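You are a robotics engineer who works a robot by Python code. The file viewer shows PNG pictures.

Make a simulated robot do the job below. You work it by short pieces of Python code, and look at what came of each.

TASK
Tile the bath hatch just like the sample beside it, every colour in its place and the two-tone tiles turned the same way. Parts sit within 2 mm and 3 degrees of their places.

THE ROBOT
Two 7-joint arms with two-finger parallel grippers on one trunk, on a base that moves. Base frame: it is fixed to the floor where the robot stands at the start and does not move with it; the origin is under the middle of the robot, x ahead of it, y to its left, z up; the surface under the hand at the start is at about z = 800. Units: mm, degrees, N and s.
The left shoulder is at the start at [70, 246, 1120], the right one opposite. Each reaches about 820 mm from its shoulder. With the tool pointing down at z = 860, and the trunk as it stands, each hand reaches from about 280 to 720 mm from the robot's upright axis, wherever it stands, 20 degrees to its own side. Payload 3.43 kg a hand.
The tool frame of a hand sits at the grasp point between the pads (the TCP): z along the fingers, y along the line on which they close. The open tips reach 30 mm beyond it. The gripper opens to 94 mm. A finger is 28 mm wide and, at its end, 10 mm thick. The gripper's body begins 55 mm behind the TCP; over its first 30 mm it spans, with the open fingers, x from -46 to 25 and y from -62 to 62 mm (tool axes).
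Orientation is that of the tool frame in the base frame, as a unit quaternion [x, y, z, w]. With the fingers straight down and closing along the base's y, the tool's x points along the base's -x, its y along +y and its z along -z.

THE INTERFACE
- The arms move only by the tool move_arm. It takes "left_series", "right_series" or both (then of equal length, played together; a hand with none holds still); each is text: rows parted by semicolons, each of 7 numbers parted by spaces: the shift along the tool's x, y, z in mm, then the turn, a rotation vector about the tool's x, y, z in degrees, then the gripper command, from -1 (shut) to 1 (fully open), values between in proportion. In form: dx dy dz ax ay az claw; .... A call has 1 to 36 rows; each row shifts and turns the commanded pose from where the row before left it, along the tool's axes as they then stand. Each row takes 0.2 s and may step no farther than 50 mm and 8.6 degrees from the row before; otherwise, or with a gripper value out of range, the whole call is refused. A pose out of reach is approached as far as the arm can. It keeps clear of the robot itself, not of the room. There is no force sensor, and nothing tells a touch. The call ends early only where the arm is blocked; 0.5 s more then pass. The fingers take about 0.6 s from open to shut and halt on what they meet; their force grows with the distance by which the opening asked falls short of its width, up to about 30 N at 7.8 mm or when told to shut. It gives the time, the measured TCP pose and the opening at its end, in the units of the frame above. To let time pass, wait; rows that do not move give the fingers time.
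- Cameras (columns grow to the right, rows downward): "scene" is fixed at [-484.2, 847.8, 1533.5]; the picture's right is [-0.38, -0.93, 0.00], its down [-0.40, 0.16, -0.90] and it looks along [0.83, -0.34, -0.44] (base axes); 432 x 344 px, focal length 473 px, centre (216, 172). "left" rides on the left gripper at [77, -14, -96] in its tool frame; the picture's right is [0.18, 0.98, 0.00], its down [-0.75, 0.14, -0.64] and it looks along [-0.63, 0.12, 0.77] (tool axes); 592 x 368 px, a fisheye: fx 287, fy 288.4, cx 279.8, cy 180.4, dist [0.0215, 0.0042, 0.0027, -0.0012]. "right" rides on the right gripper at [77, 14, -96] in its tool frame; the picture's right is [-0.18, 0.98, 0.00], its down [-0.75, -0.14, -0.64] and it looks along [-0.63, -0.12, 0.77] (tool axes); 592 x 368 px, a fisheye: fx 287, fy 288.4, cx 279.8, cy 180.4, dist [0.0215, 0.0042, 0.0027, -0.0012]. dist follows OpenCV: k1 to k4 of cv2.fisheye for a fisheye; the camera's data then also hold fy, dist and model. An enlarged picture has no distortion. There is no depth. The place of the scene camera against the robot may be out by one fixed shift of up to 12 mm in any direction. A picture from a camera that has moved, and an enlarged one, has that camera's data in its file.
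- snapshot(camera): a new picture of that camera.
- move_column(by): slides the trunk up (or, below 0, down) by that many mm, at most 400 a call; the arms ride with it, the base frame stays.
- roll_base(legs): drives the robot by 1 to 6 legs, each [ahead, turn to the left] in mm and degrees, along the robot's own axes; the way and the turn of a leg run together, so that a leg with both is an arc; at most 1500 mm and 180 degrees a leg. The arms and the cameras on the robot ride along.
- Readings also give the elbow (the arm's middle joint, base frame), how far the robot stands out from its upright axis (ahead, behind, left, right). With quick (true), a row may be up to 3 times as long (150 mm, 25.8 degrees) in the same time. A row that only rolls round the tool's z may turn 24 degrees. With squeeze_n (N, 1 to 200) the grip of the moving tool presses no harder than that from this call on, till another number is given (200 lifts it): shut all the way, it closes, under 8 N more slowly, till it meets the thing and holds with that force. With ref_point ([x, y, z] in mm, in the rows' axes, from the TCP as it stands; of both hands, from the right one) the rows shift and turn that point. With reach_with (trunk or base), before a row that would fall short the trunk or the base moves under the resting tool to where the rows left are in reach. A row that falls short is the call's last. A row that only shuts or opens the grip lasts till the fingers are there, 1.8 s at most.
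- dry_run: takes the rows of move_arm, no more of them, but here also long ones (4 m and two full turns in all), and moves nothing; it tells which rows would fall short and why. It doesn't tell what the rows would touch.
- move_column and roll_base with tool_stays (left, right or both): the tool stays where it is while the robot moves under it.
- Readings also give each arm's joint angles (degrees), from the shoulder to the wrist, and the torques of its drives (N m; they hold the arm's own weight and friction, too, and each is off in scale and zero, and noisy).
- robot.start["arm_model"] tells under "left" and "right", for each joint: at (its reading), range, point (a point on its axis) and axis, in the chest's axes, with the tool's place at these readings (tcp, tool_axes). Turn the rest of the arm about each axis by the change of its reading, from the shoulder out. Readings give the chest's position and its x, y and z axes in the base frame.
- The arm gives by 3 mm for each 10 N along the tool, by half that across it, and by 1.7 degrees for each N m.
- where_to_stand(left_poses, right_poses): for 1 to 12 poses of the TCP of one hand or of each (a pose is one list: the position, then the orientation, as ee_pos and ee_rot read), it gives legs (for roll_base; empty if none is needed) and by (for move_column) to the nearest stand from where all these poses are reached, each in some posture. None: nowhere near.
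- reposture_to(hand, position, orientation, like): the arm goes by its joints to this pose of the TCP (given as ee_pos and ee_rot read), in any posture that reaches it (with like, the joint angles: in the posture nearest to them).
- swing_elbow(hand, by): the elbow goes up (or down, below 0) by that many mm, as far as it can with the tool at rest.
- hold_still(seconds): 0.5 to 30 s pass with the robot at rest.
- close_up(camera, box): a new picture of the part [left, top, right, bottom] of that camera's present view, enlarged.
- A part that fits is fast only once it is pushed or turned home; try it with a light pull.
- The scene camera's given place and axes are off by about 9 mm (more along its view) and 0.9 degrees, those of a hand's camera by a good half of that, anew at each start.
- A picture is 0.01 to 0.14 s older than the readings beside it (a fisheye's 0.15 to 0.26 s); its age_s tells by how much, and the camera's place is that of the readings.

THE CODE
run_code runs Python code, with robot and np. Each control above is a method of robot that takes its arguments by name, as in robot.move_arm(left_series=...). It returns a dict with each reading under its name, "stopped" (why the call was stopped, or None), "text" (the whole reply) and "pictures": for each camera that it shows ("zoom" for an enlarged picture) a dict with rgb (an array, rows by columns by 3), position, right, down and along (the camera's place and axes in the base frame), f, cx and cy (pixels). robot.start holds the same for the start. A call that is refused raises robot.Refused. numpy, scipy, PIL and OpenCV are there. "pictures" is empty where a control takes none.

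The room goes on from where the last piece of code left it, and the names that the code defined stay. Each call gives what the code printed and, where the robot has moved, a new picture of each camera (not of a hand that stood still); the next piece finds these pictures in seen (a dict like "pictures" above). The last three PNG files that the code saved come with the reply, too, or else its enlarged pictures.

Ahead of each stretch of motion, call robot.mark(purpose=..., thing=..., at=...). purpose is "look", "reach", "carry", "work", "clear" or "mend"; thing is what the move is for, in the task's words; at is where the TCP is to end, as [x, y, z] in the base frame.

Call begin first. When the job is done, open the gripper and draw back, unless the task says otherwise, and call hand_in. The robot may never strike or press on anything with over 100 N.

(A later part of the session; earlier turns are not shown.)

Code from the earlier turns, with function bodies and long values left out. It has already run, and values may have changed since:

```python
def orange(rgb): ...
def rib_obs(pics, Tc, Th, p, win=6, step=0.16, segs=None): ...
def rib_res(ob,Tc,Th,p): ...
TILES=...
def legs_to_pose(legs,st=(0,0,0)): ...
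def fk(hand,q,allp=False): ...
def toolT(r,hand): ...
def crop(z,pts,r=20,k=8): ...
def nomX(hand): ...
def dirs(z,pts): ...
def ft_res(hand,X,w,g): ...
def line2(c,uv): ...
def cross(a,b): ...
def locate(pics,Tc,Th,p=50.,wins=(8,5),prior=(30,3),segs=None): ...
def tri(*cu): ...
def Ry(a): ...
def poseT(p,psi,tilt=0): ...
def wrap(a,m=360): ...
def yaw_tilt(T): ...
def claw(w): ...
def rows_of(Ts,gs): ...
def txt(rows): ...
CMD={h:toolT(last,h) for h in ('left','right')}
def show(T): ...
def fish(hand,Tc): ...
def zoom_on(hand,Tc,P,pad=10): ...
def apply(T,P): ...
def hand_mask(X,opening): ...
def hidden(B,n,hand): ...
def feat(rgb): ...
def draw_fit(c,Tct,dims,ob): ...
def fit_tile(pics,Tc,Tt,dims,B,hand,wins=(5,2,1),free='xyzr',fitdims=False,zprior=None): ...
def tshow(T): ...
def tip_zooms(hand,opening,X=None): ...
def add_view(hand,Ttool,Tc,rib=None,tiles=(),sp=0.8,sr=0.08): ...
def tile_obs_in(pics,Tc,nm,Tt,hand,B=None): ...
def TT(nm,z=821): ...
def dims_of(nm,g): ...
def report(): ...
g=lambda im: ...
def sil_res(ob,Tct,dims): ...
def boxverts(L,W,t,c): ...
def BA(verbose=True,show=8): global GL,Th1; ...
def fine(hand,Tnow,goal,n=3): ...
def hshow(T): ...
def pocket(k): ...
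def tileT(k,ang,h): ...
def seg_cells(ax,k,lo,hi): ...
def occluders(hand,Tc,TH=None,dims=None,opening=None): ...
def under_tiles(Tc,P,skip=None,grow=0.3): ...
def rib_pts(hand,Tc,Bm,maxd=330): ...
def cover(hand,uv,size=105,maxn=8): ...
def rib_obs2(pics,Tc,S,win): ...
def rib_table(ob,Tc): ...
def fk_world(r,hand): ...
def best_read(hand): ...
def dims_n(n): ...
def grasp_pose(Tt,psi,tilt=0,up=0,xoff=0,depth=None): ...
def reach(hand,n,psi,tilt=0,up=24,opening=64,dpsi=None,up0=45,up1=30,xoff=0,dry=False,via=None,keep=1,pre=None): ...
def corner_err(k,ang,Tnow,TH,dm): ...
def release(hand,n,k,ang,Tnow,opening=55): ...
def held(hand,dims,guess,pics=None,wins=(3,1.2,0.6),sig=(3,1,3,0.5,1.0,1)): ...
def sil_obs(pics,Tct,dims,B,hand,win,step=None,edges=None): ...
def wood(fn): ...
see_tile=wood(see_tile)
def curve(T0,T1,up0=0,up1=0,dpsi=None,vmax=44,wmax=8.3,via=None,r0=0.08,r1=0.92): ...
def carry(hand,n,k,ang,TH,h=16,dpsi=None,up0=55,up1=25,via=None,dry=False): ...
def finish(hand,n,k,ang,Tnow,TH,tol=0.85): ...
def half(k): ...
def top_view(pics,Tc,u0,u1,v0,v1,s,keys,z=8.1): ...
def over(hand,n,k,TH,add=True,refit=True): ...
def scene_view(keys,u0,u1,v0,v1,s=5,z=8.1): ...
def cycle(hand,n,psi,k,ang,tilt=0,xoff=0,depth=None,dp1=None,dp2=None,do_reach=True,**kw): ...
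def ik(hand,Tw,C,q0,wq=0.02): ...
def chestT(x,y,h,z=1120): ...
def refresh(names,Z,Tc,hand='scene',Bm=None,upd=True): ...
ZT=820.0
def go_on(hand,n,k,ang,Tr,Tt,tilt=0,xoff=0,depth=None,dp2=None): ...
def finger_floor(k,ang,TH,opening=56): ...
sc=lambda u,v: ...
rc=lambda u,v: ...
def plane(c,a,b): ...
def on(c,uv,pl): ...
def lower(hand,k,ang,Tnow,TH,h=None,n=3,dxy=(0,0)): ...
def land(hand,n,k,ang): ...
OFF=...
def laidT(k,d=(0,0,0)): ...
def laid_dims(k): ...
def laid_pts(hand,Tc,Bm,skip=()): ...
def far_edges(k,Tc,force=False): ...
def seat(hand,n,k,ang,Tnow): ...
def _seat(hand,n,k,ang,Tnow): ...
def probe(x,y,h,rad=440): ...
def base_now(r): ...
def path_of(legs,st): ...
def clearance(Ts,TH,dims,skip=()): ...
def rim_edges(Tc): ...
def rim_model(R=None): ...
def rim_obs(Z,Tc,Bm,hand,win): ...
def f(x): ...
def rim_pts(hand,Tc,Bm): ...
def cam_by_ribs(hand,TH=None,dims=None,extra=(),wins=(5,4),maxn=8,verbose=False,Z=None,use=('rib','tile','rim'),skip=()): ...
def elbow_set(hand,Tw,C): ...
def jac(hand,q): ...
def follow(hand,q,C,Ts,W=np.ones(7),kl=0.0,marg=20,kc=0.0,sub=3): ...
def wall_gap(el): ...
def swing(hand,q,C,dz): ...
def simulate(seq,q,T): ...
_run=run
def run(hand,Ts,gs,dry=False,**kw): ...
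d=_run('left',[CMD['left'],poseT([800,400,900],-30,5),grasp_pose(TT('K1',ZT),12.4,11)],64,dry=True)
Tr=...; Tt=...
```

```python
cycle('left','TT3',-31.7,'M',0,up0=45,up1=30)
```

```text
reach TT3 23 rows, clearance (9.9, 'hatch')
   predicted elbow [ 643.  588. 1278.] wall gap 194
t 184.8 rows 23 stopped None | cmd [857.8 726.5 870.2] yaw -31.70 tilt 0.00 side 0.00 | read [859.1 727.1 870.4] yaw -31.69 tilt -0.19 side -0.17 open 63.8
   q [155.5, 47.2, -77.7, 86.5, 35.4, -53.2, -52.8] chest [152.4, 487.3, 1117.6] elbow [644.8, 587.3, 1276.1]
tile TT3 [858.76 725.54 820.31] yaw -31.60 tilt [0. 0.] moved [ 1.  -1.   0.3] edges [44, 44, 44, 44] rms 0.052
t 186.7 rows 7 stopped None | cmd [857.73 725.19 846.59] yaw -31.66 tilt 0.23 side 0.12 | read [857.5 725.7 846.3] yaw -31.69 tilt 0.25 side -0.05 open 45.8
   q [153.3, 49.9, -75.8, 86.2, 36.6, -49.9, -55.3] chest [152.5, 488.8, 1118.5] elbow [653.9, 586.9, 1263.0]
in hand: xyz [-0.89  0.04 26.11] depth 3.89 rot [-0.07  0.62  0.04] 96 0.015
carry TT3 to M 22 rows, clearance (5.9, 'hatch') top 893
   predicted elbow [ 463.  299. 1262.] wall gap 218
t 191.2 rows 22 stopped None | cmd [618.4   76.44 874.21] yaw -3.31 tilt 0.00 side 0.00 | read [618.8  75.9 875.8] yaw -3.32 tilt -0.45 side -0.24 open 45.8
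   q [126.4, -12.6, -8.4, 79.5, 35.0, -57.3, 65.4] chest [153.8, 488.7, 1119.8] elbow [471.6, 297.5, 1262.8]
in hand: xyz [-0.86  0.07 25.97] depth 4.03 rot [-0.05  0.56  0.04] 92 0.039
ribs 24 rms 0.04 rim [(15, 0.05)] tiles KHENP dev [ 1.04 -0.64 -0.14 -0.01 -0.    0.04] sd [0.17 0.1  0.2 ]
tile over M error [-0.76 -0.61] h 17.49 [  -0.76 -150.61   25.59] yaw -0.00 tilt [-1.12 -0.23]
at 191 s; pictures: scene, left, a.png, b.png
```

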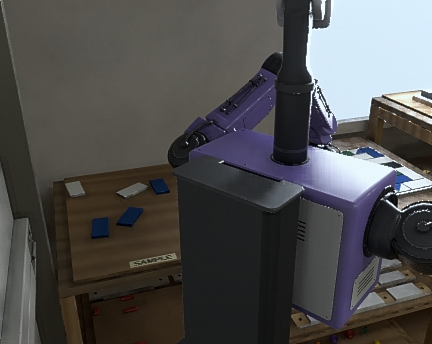

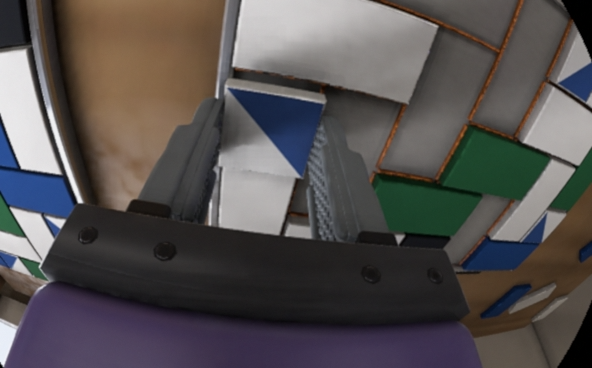

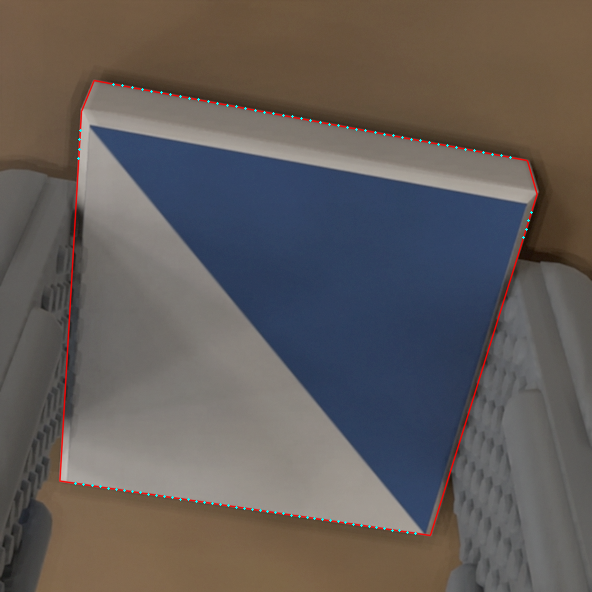

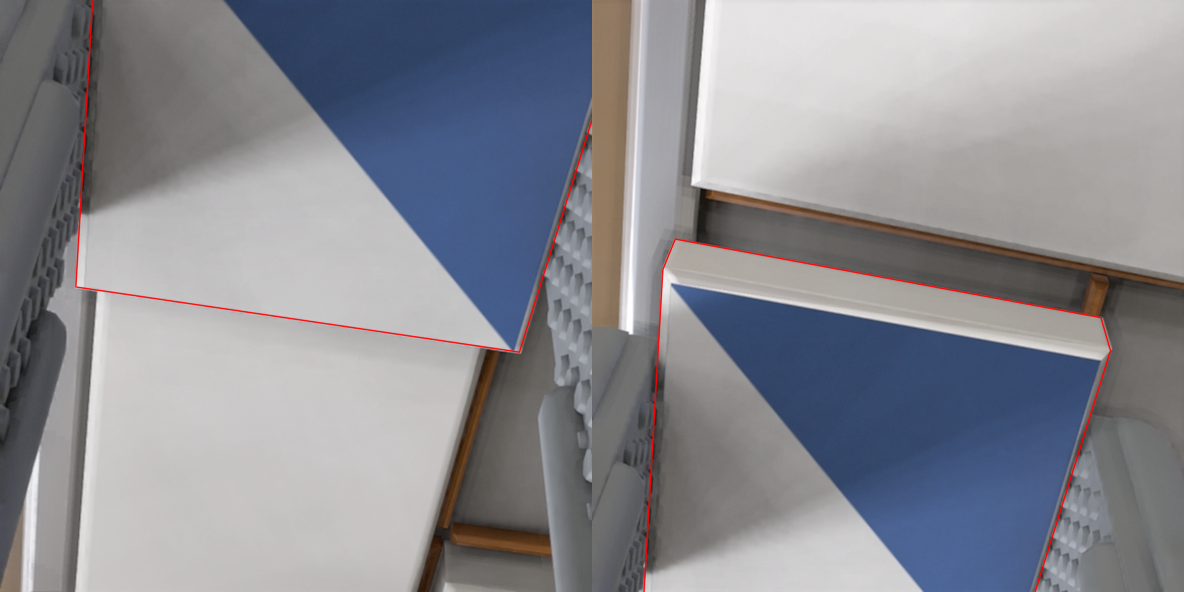

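```python
land('left','TT3','M',0)
```

```text
lower to h 3.1
t 192.5 rows 6 stopped None | cmd [618.92  76.76 859.83] yaw -3.31 tilt 0.00 side -0.00 | read [619.2  76.6 860.3] yaw -3.32 tilt -0.45 side -0.13 open 45.8
   q [124.5, -12.4, -8.6, 79.0, 34.6, -55.6, 64.6] chest [153.9, 488.6, 1119.8] elbow [467.5, 294.2, 1254.8]
in hand: xyz [-0.88  0.07 26.01] depth 3.99 rot [-0.05  0.58  0.04] 92 0.014
ribs 24 rms 0.021 rim [(11, 0.05)] tiles KHENP dev [ 1.41 -0.63  0.34 -0.    0.01  0.08] sd [0.17 0.09 0.2 ]
tile over M error [0.06 0.3 ] h 1.99 [   0.06 -149.7    10.09] yaw -0.07 tilt [-1.07 -0.17]
corner error 0.31
t 193.5 rows 3 stopped None | cmd [618.92  76.76 859.83] yaw -3.31 tilt 0.00 side -0.00 | read [619.1  76.3 860. ] yaw -3.32 tilt -0.45 side -0.13 open 55.0
   q [124.4, -12.4, -8.6, 78.8, 34.6, -55.6, 64.7] chest [153.8, 488.7, 1119.8] elbow [467.5, 294.2, 1254.8]
ribs 23 rms 0.019 rim [(17, 0.07)] tiles KHENP dev [ 1.29 -0.16  0.61 -0.01  0.02  0.07] sd [0.16 0.1  0.19]
SEAT M offset (-0.5, -0.4, -0.22) edges [(22, 0.12), (22, -0.02), (19, -0.35)]
at 194 s; pictures: scene, left, b.png, c.png
```

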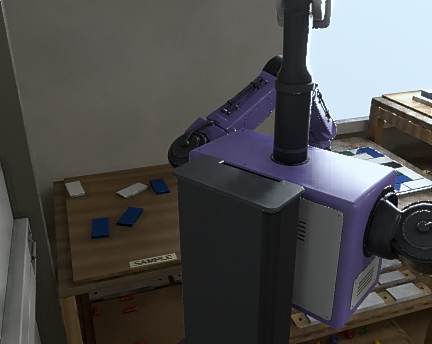

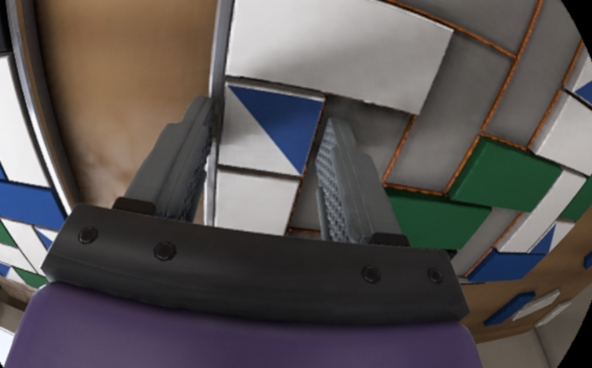

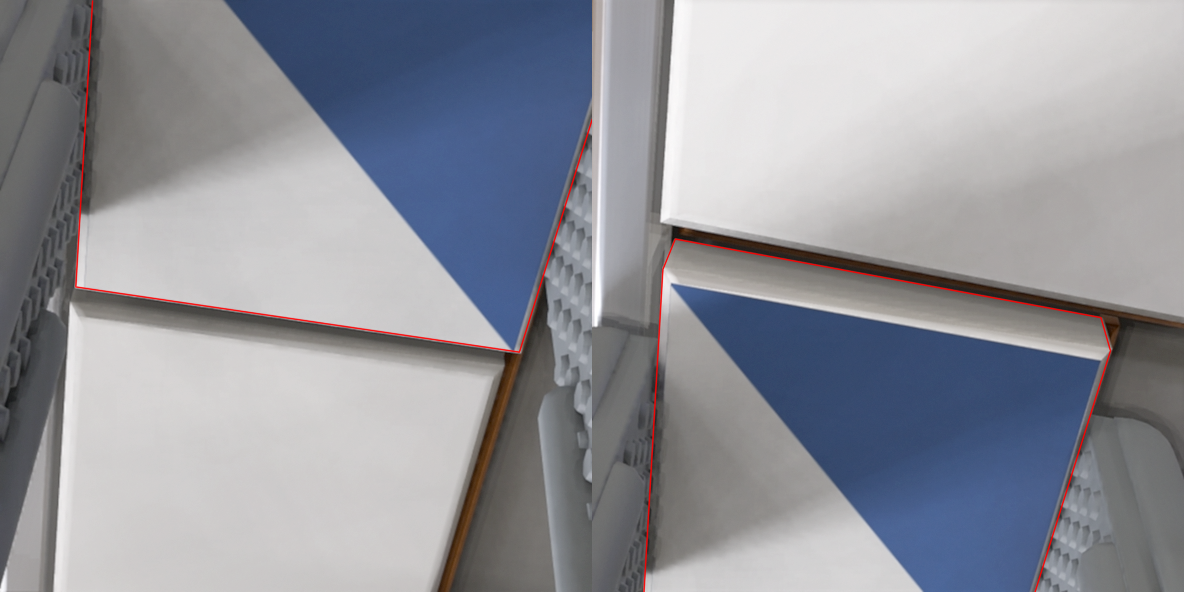

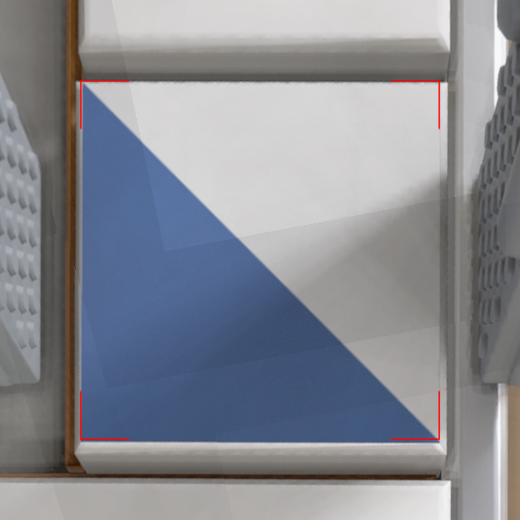

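```python
d=_run('left',[CMD['left'],poseT([800,450,900],0,3),grasp_pose(TT('W4',ZT),4.2,5.5)],64,dry=True);print(d)
if d.startswith('every'): cycle('left','W4',4.2,'B',0,tilt=5.5,depth=3.4,up=26,up0=45,up1=30)
```

```text
every row is in reach
reach W4 24 rows, clearance (9.7, 'hatch')
   predicted elbow [ 671.  642. 1179.] wall gap 160
t 198.4 rows 24 stopped None | cmd [974.93 775.29 872.06] yaw 4.20 tilt 5.50 side 0.00 | read [975.8 775.7 871.6] yaw 4.24 tilt 5.16 side -0.08 open 63.5
   q [151.0, 71.6, -68.2, 40.8, 31.1, -71.8, -2.3] chest [154.0, 488.4, 1118.5] elbow [672.9, 642.1, 1172.7]
tile W4 [979.96 774.84 820.82] yaw 4.23 tilt [0. 0.] moved [ 2.2 -0.7  0.8] edges [46, 21, 21, 46] rms 0.134
t 200.4 rows 7 stopped None | cmd [975.75 773.78 848.57] yaw 4.18 tilt 5.90 side 0.11 | read [977.2 776.3 847.7] yaw 4.25 tilt 5.74 side 0.13 open 46.1
   q [148.3, 73.8, -64.1, 40.5, 28.3, -68.1, -2.9] chest [154.0, 488.4, 1118.6] elbow [671.9, 645.5, 1158.3]
in hand: xyz [-0.16  0.06 26.98] depth 3.02 rot [-0.12  5.48 -0.1 ] 87 0.016
carry W4 to B 19 rows, clearance (6.2, 'hatch') top 894
   predicted elbow [ 486.  353. 1322.] wall gap 166
t 204.3 rows 19 stopped None | cmd [702.85 271.91 874.94] yaw -3.16 tilt 5.48 side 0.00 | read [701.7 272.5 876. ] yaw -3.33 tilt 5.28 side -0.08 open 46.1
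   q [139.4, -6.5, -23.8, 113.1, 42.6, -35.4, 24.1] chest [153.9, 488.3, 1118.8] elbow [484.2, 352.0, 1324.3]
in hand: xyz [-0.3  -0.02 27.63] depth 2.37 rot [-0.04  4.93  0.01] 88 0.073
ribs 0 rms - rim [(37, -0.18), (29, -0.03), (10, -0.62)] tiles JGKHCEDA dev [-0.05 -0.1   1.76 -0.06  0.02 -0.05] sd [0.2  0.24 0.16]
tile over B error [0.03 0.53] h 14.38 [75.03 50.53 22.48] yaw -0.07 tilt [-0.19 -0.14]
at 204 s; pictures: scene, left, a.png, b.png
```

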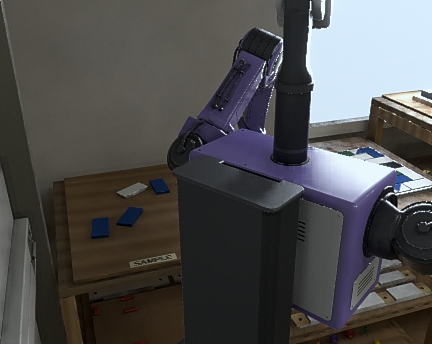

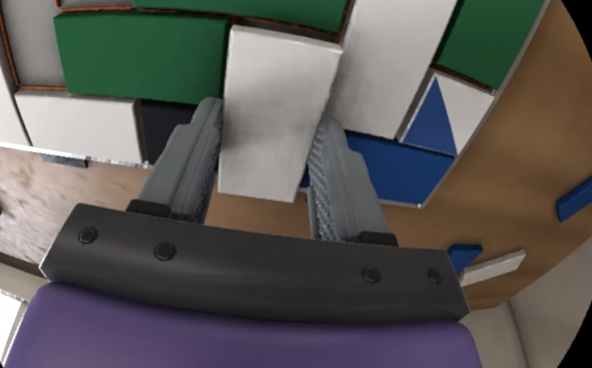

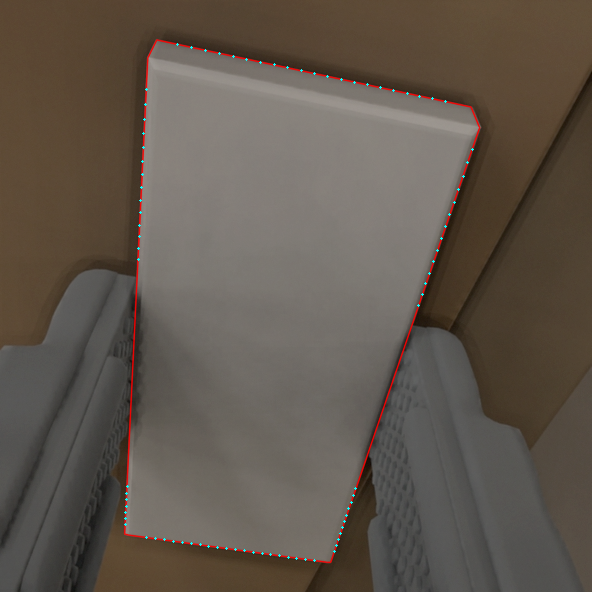

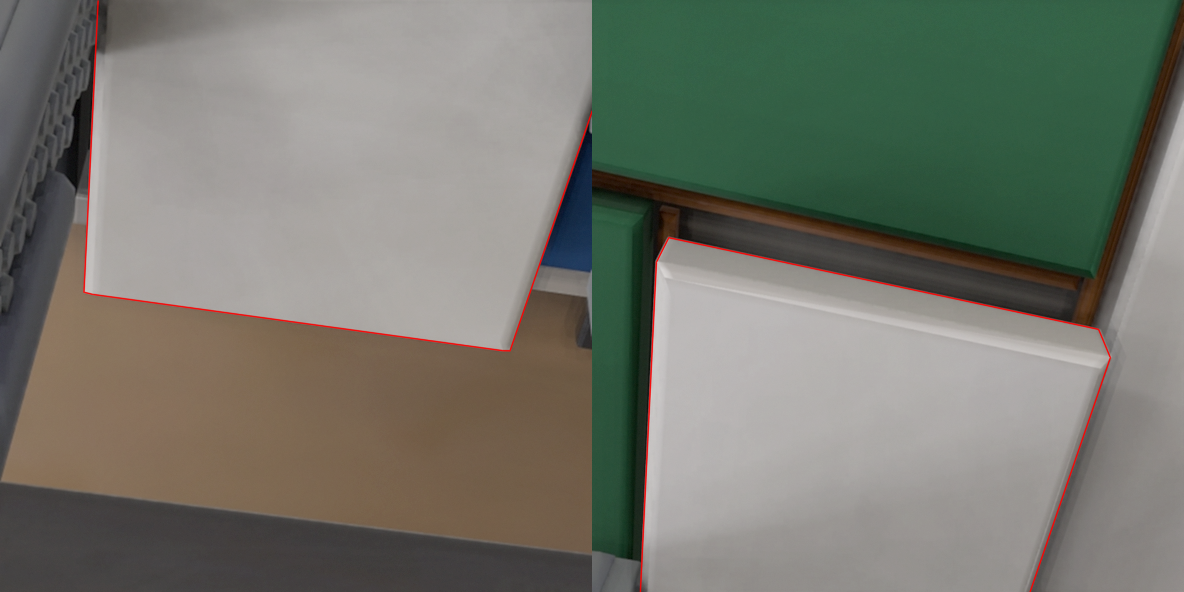

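```python
land('left','W4','B',0)
```

```text
lower to h 6.39
t 205.6 rows 6 stopped None | cmd [702.84 271.65 866.94] yaw -3.11 tilt 5.48 side -0.00 | read [702.2 271.8 867.9] yaw -3.33 tilt 5.28 side -0.08 open 46.1
   q [138.4, -5.9, -23.5, 112.8, 42.6, -34.4, 23.6] chest [154.1, 488.2, 1118.8] elbow [487.0, 348.6, 1321.1]
in hand: xyz [-0.28 -0.01 27.52] depth 2.48 rot [-0.06  5.03 -0.01] 88 0.124
ribs 0 rms - rim [(36, -0.17), (30, 0.02), (6, -0.43)] tiles JGKHCEDA dev [ 0.32  0.17  0.76 -0.05  0.02 -0.01] sd [0.21 0.23 0.17]
tile over B error [-0.04  0.52] h 7.68 [74.96 50.52 15.78] yaw -0.10 tilt [-0.24 -0.15]
corner error 0.58
t 206.6 rows 3 stopped None | cmd [702.84 271.65 866.94] yaw -3.11 tilt 5.48 side -0.00 | read [702.2 271.7 867.8] yaw -3.33 tilt 5.28 side -0.08 open 55.2
   q [138.4, -5.9, -23.5, 112.7, 42.6, -34.4, 23.6] chest [154.0, 488.3, 1118.8] elbow [488.3, 350.3, 1319.8]
ribs 0 rms - rim [(36, -0.19), (41, -0.04), (6, -0.43)] tiles JGKHCEDA dev [ 0.49  0.39  1.07 -0.08  0.04 -0.  ] sd [0.21 0.23 0.17]
SEAT B offset (-0.04, 0.34, 0.0) edges [(45, -0.16), (20, 0.0), (46, -0.22)]
at 207 s; pictures: scene, left, b.png, c.png
```

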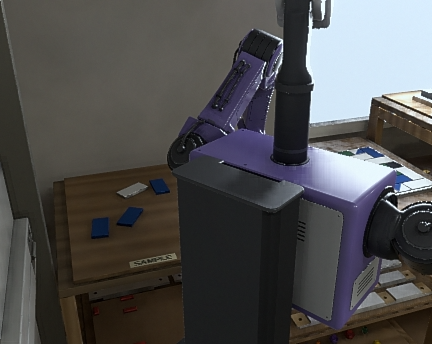

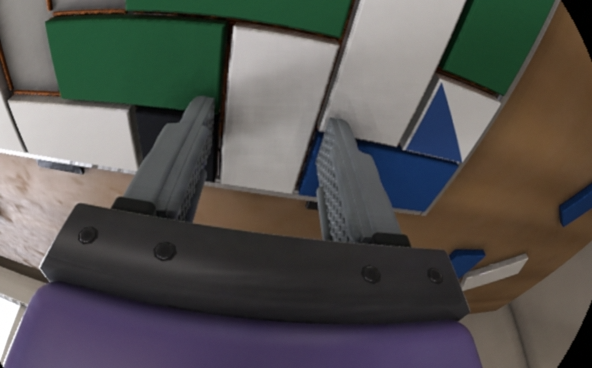

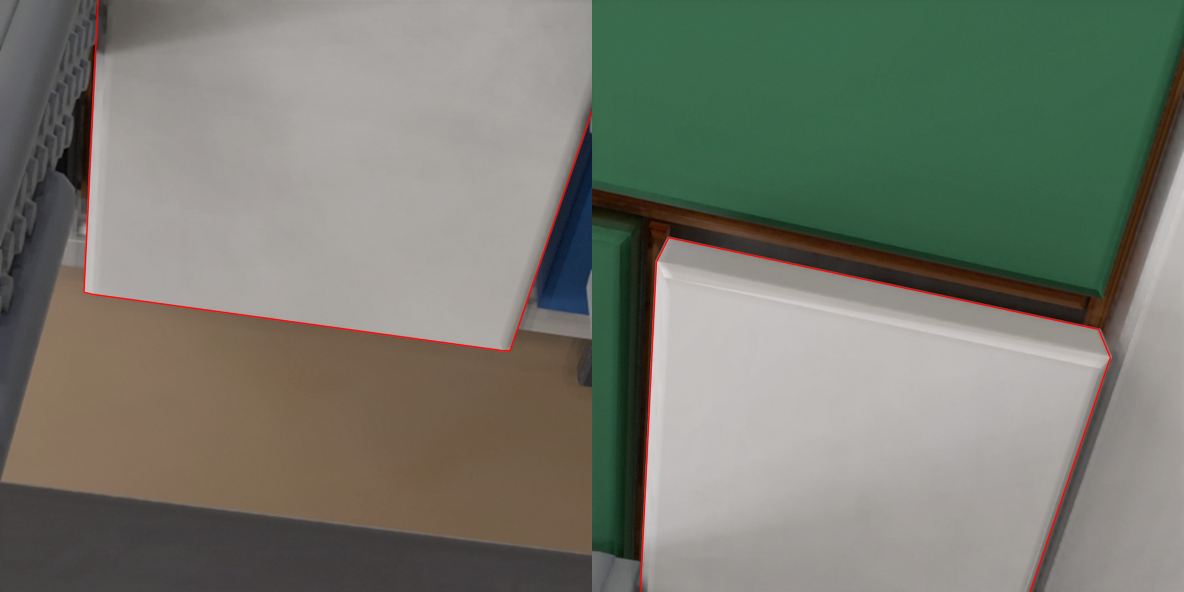

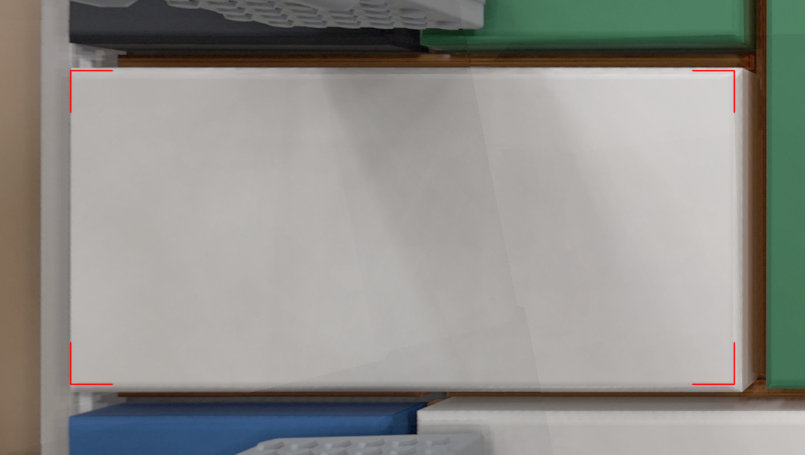

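```python
TILES['W3']=(896,600.5,-62.8)
cycle('left','W3',-62.8,'S',-90,up0=45,up1=30)
```

```text
reach W3 15 rows, clearance (17.0, 'hatch')
   predicted elbow [ 645.  567. 1280.] wall gap 226
t 209.7 rows 15 stopped None | cmd [896.  600.5 870.2] yaw -62.80 tilt 0.00 side 0.00 | read [895.4 602.1 868.4] yaw -62.77 tilt -0.14 side -0.22 open 64.1
   q [156.7, 46.7, -57.5, 84.9, 11.6, -51.9, -54.6] chest [154.1, 488.5, 1118.3] elbow [643.4, 579.4, 1279.6]
tile W3 [895.85 599.98 819.29] yaw -62.59 tilt [0. 0.] moved [-0.2 -0.5 -0.7] edges [46, 21, 21, 46] rms 0.069
t 211.6 rows 7 stopped None | cmd [895.8  597.88 847.24] yaw -62.58 tilt 0.13 side 0.28 | read [896.3 599.  845.6] yaw -62.93 tilt 0.22 side -0.14 open 46.2
   q [154.4, 49.1, -55.4, 84.3, 10.5, -48.8, -55.0] chest [154.3, 488.4, 1118.3] elbow [652.3, 578.6, 1270.4]
in hand: xyz [ 0.52  0.06 26.01] depth 3.99 rot [-0.01 -0.02  0.14] 90 0.026
carry W3 to S 20 rows, clearance (6.2, 'hatch') top 893
   predicted elbow [ 443.  347. 1328.] wall gap 226
t 215.7 rows 20 stopped None | cmd [523.64 156.5  874.1 ] yaw -93.41 tilt 0.00 side 0.00 | read [522.3 158.4 873.6] yaw -93.40 tilt 0.18 side -0.48 open 46.2
   q [143.8, -12.6, 5.5, 110.1, 23.3, -38.4, -21.5] chest [153.9, 488.3, 1118.3] elbow [435.9, 342.8, 1330.1]
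in hand: xyz [ 0.56  0.07 26.08] depth 3.92 rot [-0.02 -0.27  0.1 ] 81 0.097
ribs 14 rms 0.078 rim [(44, -0.11), (20, 0.13)] tiles KHCENDT dev [ 0.18 -0.56 -0.01  0.21  0.01  0.06] sd [0.12 0.2  0.28]
tile over S error [-1.56  2.15] h 15.61 [-101.56  -72.85   23.71] yaw -90.09 tilt [ 0.18 -0.66]
at 216 s; pictures: scene, left, a.png, b.png
```

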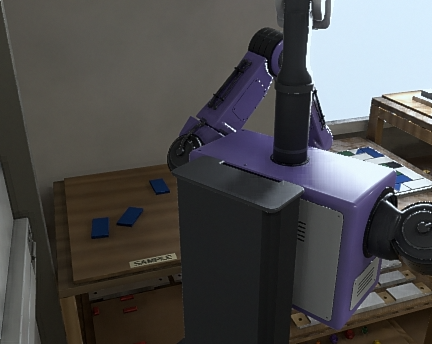

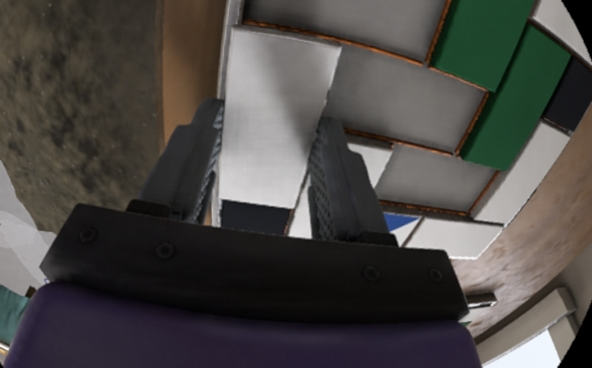

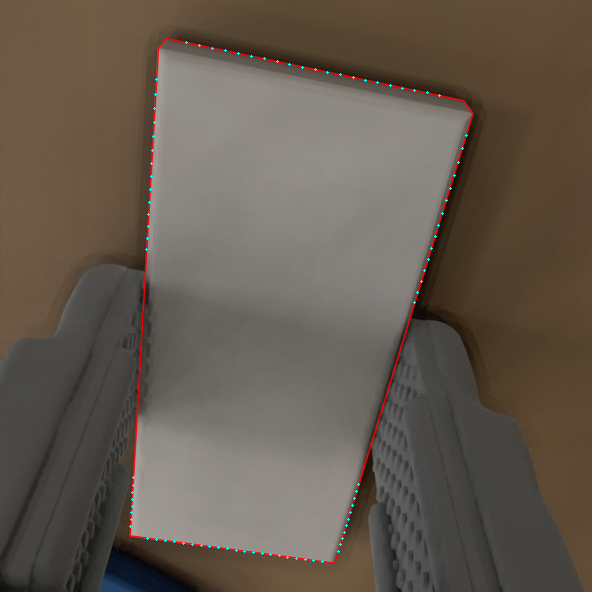

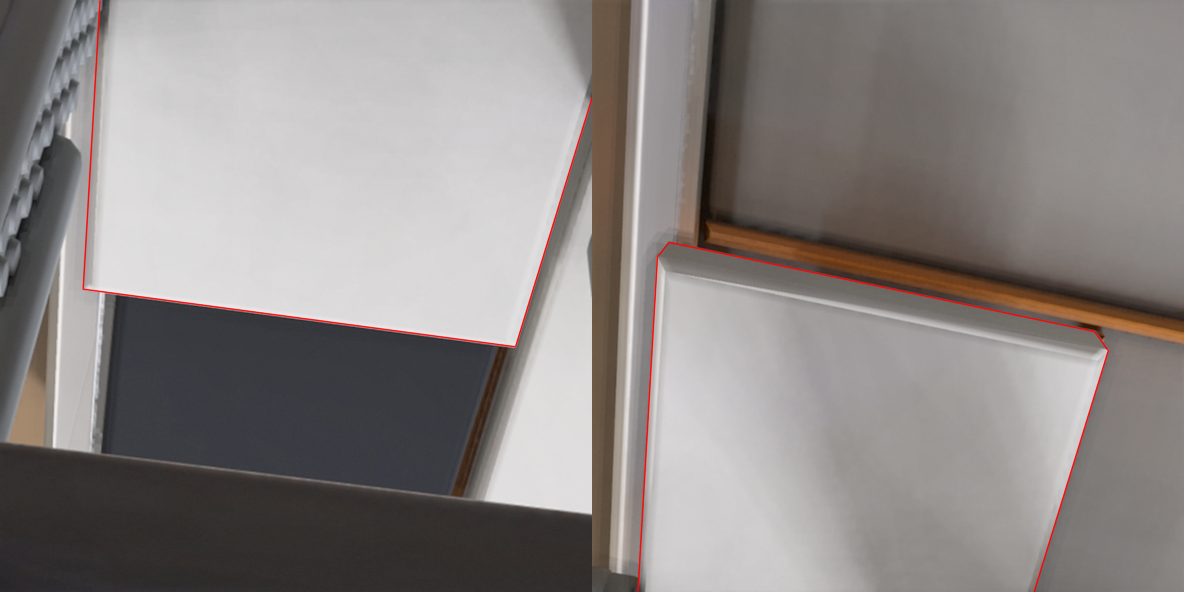

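```python
land('left','W3','S',-90)
```

```text
lower to h 5.9
t 217.0 rows 6 stopped None | cmd [524.92 154.7  864.4 ] yaw -93.35 tilt 0.00 side 0.00 | read [524.7 155.8 864.5] yaw -93.40 tilt 0.18 side -0.48 open 46.2
   q [141.9, -12.5, 5.1, 109.1, 23.0, -37.4, -21.9] chest [154.0, 488.2, 1118.3] elbow [439.1, 341.3, 1323.3]
in hand: xyz [ 0.58  0.04 25.95] depth 4.05 rot [ 0.   -0.13  0.15] 89 0.08
ribs 14 rms 0.086 rim [(34, -0.0), (14, 0.08)] tiles KHCDT dev [ 0.37 -0.27 -0.38  0.17 -0.01  0.04] sd [0.11 0.2  0.28]
tile over S error [1.43 0.05] h 6.75 [-98.57 -74.95  14.85] yaw -90.01 tilt [ 0.21 -0.64]
corner error 1.33
lower to h 5.9
t 217.9 rows 4 stopped None | cmd [523.71 154.73 863.53] yaw -93.34 tilt 0.00 side 0.00 | read [523.9 155.6 864.4] yaw -93.40 tilt 0.18 side -0.48 open 46.2
   q [141.9, -12.7, 5.3, 109.0, 23.0, -37.4, -21.7] chest [154.0, 488.2, 1118.3] elbow [438.4, 337.8, 1322.0]
in hand: xyz [ 0.57  0.05 26.04] depth 3.96 rot [-0.02 -0.24  0.09] 89 0.07
ribs 14 rms 0.075 rim [(34, 0.01), (13, 0.06)] tiles KHCDT dev [ 0.27 -0.42 -0.07  0.18  0.   -0.01] sd [0.11 0.2  0.28]
tile over S error [ 0.09 -0.78] h 6.38 [-99.91 -75.78  14.48] yaw -90.01 tilt [ 0.22 -0.63]
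corner error 0.82
t 218.9 rows 3 stopped None | cmd [523.71 154.73 863.53] yaw -93.34 tilt 0.00 side 0.00 | read [523.8 155.5 864.4] yaw -93.40 tilt 0.18 side -0.48 open 55.1
   q [141.8, -12.7, 5.3, 109.0, 23.0, -37.4, -21.7] chest [153.9, 488.3, 1118.3] elbow [438.4, 337.8, 1322.0]
ribs 14 rms 0.074 rim [(34, -0.0), (22, 0.06)] tiles KHCDT dev [ 0.02 -0.25 -0.35  0.16 -0.01 -0.02] sd [0.11 0.19 0.28]
SEAT S offset (0.1, -1.25, -0.07) edges [(39, -0.03), (21, 0.05), (46, -0.0)]
at 219 s; pictures: scene, left, b.png, c.png
```

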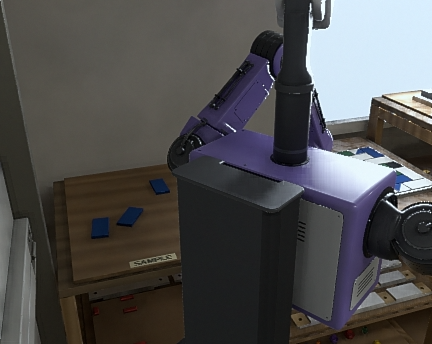

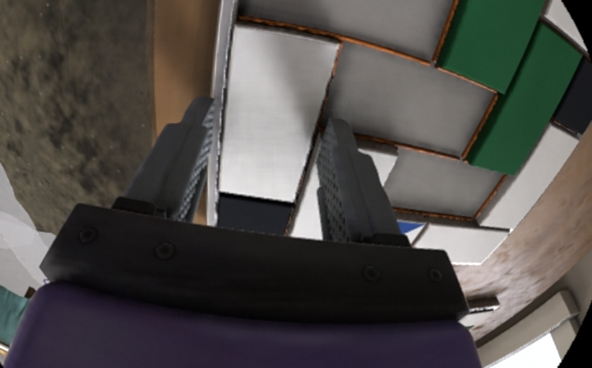

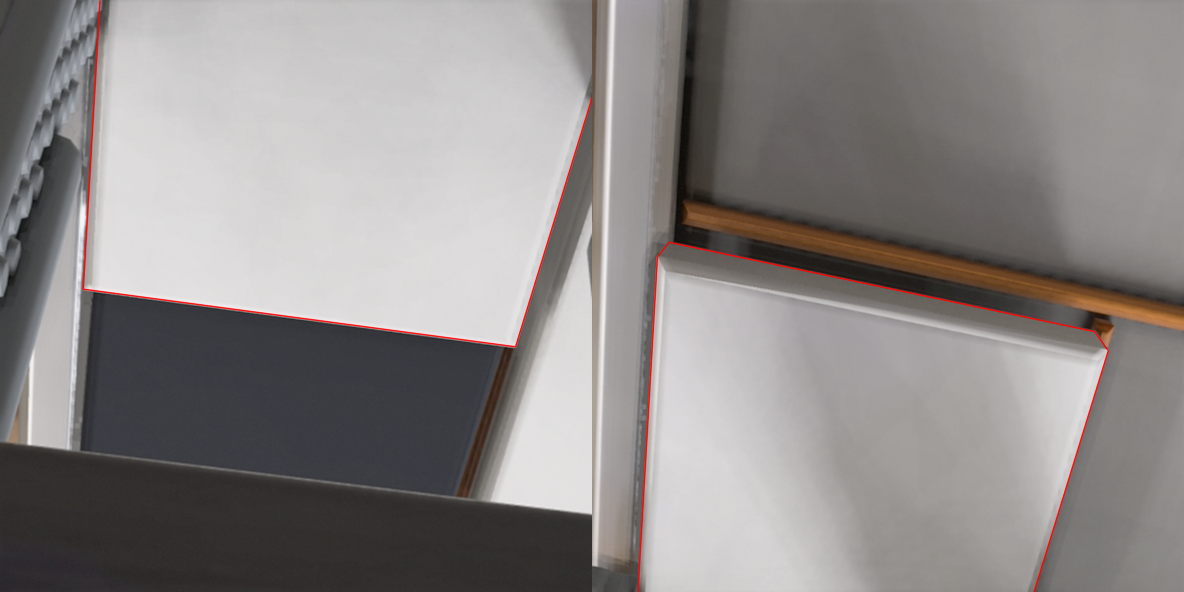

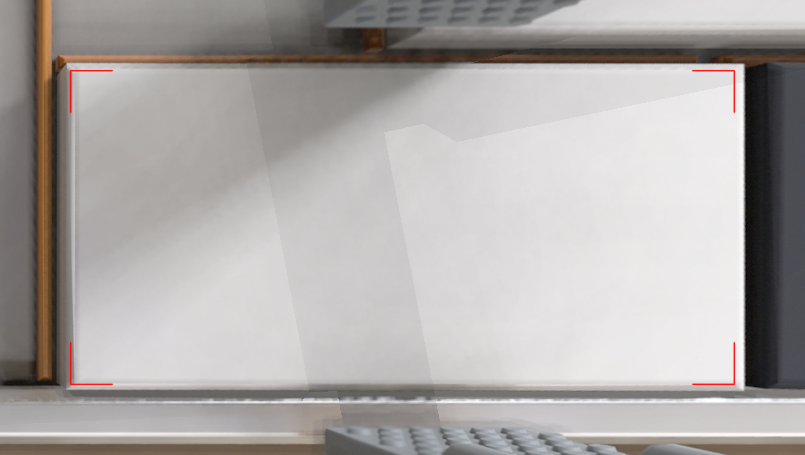

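```python
OFF['S']=(0.1,-1.0,-0.07);TILES['B3']=(889.5,510.5,-1.3)
cycle('left','B3',-1.3,'I',0,up0=45,up1=30)
```

```text
reach B3 18 rows, clearance (14.3, 'hatch')
   predicted elbow [ 637.  481. 1280.] wall gap 317
t 222.6 rows 18 stopped None | cmd [889.5 510.5 870.2] yaw -1.30 tilt 0.00 side 0.00 | read [889.8 511.6 870.5] yaw -1.37 tilt -0.11 side -0.12 open 64.0
   q [137.7, 32.5, -49.9, 87.5, 35.5, -52.5, 2.5] chest [153.9, 488.5, 1118.5] elbow [635.3, 479.7, 1277.5]
tile B3 [890.68 511.1  820.98] yaw -1.46 tilt [0. 0.] moved [1.2 0.6 1. ] edges [46, 21, 21, 46] rms 0.141
t 224.8 rows 7 stopped None | cmd [889.86 509.93 847.35] yaw -1.42 tilt 0.16 side 0.12 | read [890.  510.1 845.4] yaw -1.37 tilt -0.23 side -0.12 open 46.0
   q [134.8, 34.7, -47.6, 86.3, 35.1, -49.9, 1.6] chest [154.3, 488.4, 1118.4] elbow [648.8, 479.6, 1263.3]
in hand: xyz [ 0.03  0.09 24.8 ] depth 5.20 rot [-0.01 -0.08 -0.08] 88 0.045
carry B3 to I 17 rows, clearance (6.1, 'hatch') top 892
   predicted elbow [ 475.  314. 1281.] wall gap 322
t 228.2 rows 17 stopped None | cmd [647.12 124.82 872.9 ] yaw -3.19 tilt 0.00 side 0.00 | read [646.2 126.3 873. ] yaw -3.09 tilt -0.23 side 0.11 open 46.0
   q [129.8, -13.0, -14.4, 88.9, 41.7, -53.7, 53.1] chest [154.1, 488.3, 1118.2] elbow [466.3, 310.7, 1280.1]
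in hand: xyz [-0.13  0.06 25.43] depth 4.57 rot [ 0.03 -0.53 -0.09] 89 0.069
ribs 5 rms 0.011 rim [(27, 0.0)] tiles GKHCENDPB dev [ 0.81 -0.75 -0.1   0.09  0.06  0.07] sd [0.27 0.13 0.14]
tile over I error [-1.07  0.61] h 16.64 [ 23.93 -99.39  24.74] yaw 0.00 tilt [-0.18 -0.  ]
at 228 s; pictures: scene, left, a.png, b.png
```

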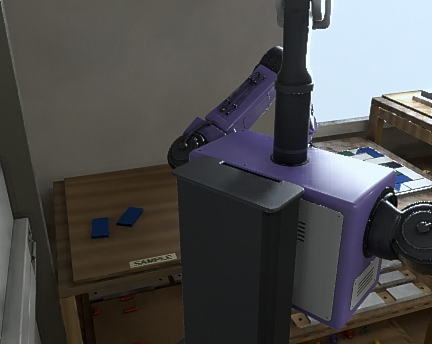

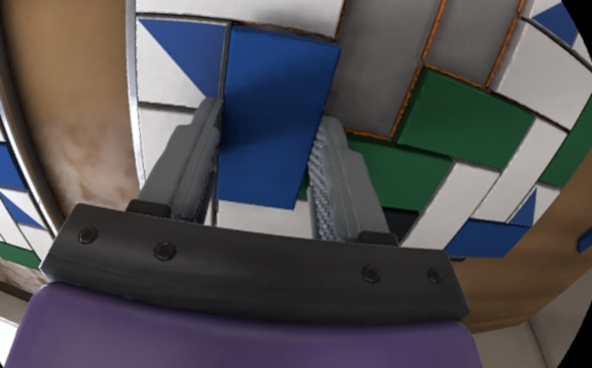

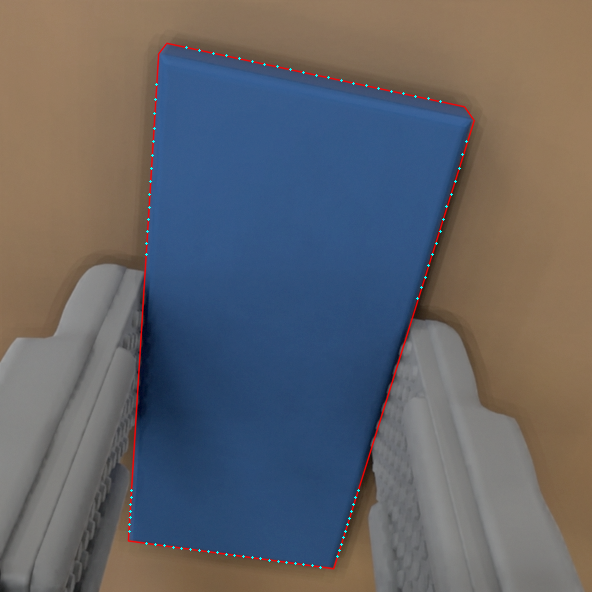

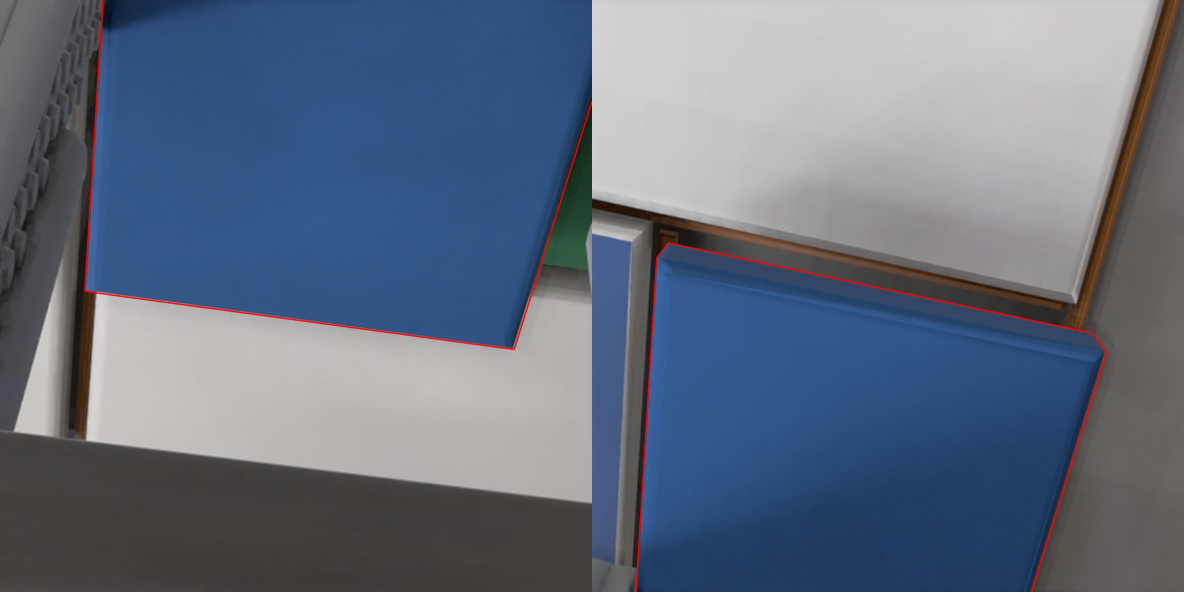

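```python
land('left','B3','I',0)
```

```text
lower to h 7.13
t 229.5 rows 6 stopped None | cmd [647.78 124.42 863.39] yaw -3.19 tilt 0.00 side 0.00 | read [649.1 125.5 864.3] yaw -3.09 tilt -0.23 side 0.11 open 46.0
   q [128.3, -12.6, -14.4, 88.2, 41.6, -52.7, 52.6] chest [154.0, 488.2, 1118.2] elbow [470.7, 304.6, 1273.6]
in hand: xyz [-0.15  0.02 25.5 ] depth 4.50 rot [-0.01 -0.58 -0.13] 89 0.073
   NOTE: in-hand fit differs [ 0.18 -0.07 -0.7 ]
ribs 5 rms 0.02 rim [(27, 0.0)] tiles JGKHCENDPB dev [1.03 0.05 0.55 0.06 0.07 0.08] sd [0.26 0.14 0.13]
tile over I error [0.83 0.82] h 6.68 [ 25.83 -99.18  14.78] yaw -0.01 tilt [-0.23 -0.01]
corner error 0.82
t 230.6 rows 3 stopped None | cmd [647.78 124.42 863.39] yaw -3.19 tilt 0.00 side 0.00 | read [649.1 125.3 864.3] yaw -3.09 tilt -0.23 side 0.11 open 55.0
   q [128.2, -12.6, -14.5, 88.1, 41.6, -52.7, 52.7] chest [153.9, 488.3, 1118.2] elbow [470.7, 304.6, 1273.6]
ribs 5 rms 0.012 rim [(24, -0.04)] tiles JGKHENDPB dev [ 1.64 -0.05  0.45  0.05  0.04  0.17] sd [0.25 0.14 0.14]
SEAT I offset (0.53, -0.15, -0.6) edges [(46, -0.18), (21, 0.01), (46, -0.15)]
at 231 s; pictures: scene, left, b.png, c.png
```

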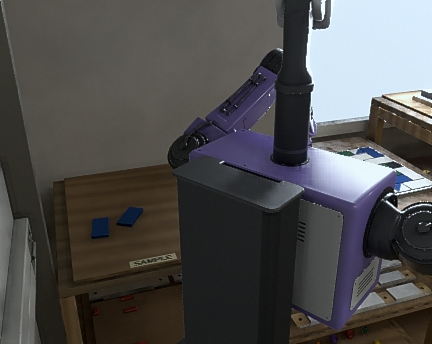

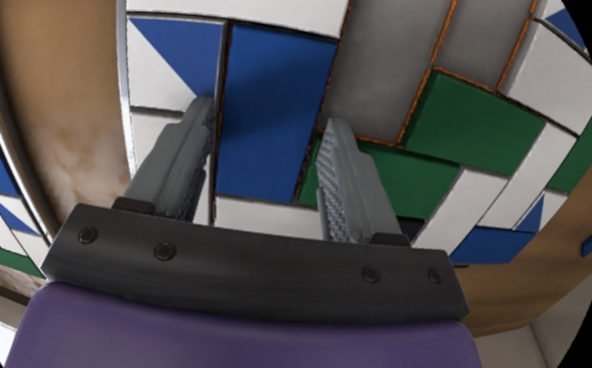

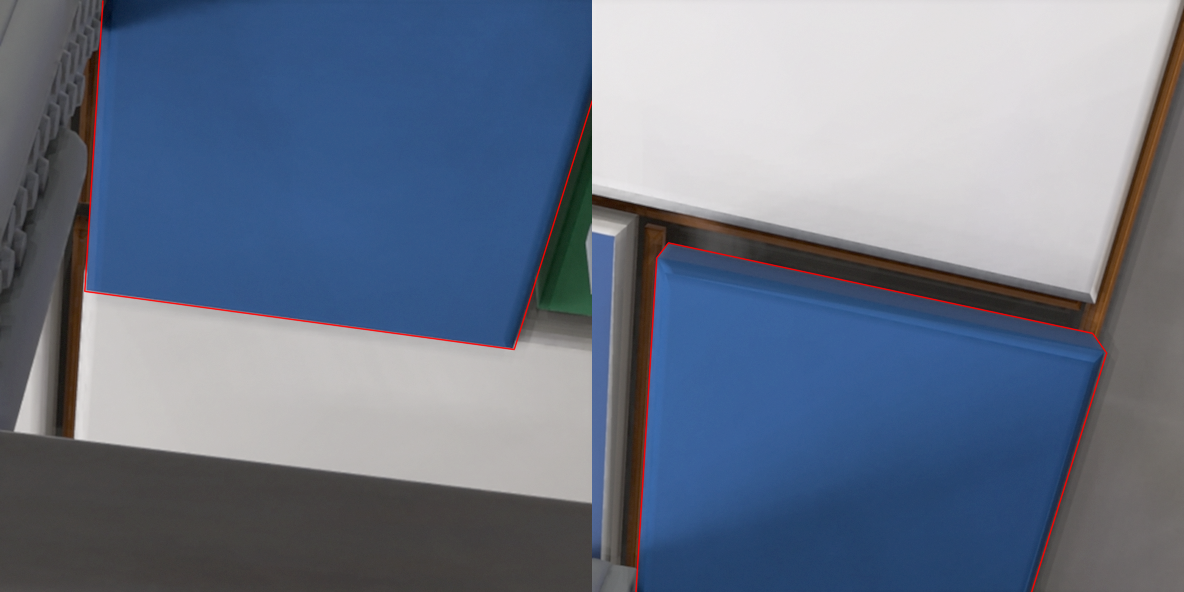

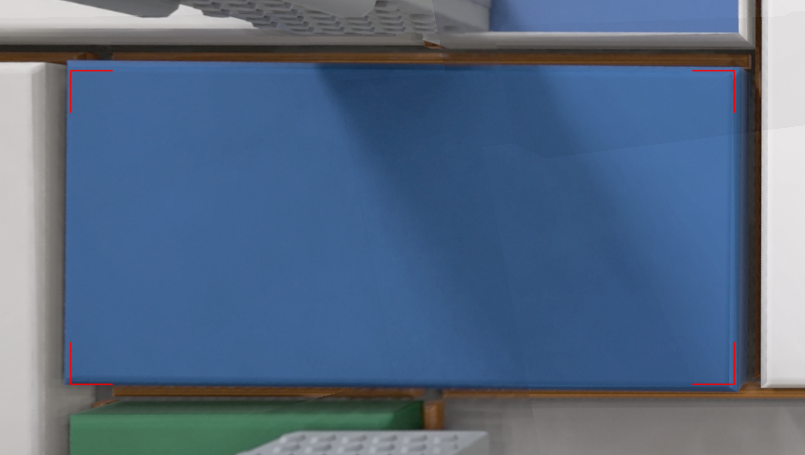

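```python
cycle('left','B2',-34.2,'L',0,up0=45,up1=30)
```

```text
reach B2 18 rows, clearance (14.2, 'hatch')
   predicted elbow [ 586.  539. 1345.] wall gap 246
t 234.3 rows 18 stopped None | cmd [730.8 642.5 870.2] yaw -34.20 tilt 0.00 side 0.00 | read [732.1 641.1 870. ] yaw -34.30 tilt -0.37 side -0.35 open 64.0
   q [164.5, 28.6, -74.9, 123.7, 25.8, -30.7, -57.9] chest [152.7, 487.9, 1118.0] elbow [581.1, 558.9, 1348.4]
tile B2 [732.83 641.98 820.66] yaw -34.34 tilt [0. 0.] moved [ 2.  -0.5  0.7] edges [46, 21, 21, 46] rms 0.091
t 236.4 rows 7 stopped None | cmd [732.29 643.   847.08] yaw -34.25 tilt 0.31 side 0.32 | read [731.9 643.2 846.3] yaw -34.19 tilt 0.22 side 0.07 open 46.0
   q [160.3, 32.3, -73.5, 122.5, 34.0, -27.5, -66.7] chest [153.4, 487.5, 1120.3] elbow [598.4, 555.6, 1333.4]
in hand: xyz [-0.75 -0.05 26.02] depth 3.98 rot [ 0.06  0.45 -0.01] 89 0.059
carry B2 to L 18 rows, clearance (5.8, 'hatch') top 893
   predicted elbow [ 442.  333. 1317.] wall gap 253
t 240.1 rows 18 stopped None | cmd [599.29 177.79 874.12] yaw -3.26 tilt 0.00 side 0.00 | read [598.3 179.  875.1] yaw -3.32 tilt -0.34 side -0.01 open 46.0
   q [140.6, -12.3, -7.3, 107.5, 35.8, -42.3, 50.9] chest [153.3, 487.4, 1120.2] elbow [448.1, 338.0, 1321.0]
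in hand: xyz [-1.02  0.02 26.9 ] depth 3.10 rot [-0.07 -0.15 -0.12] 90 0.063
   NOTE: in-hand fit differs [ 0.27  0.07 -0.87]
ribs 0 rms - rim [(41, -0.18), (23, -0.07), (39, -0.09)] tiles JQGKHENPTBSI dev [-0.06  0.09  0.13  0.01  0.04 -0.11] sd [0.19 0.24 0.15]
tile over L error [-1.09  0.87] h 17.63 [-26.09 -49.13  25.73] yaw 0.13 tilt [-0.84  0.04]
at 240 s; pictures: scene, left, a.png, b.png
```

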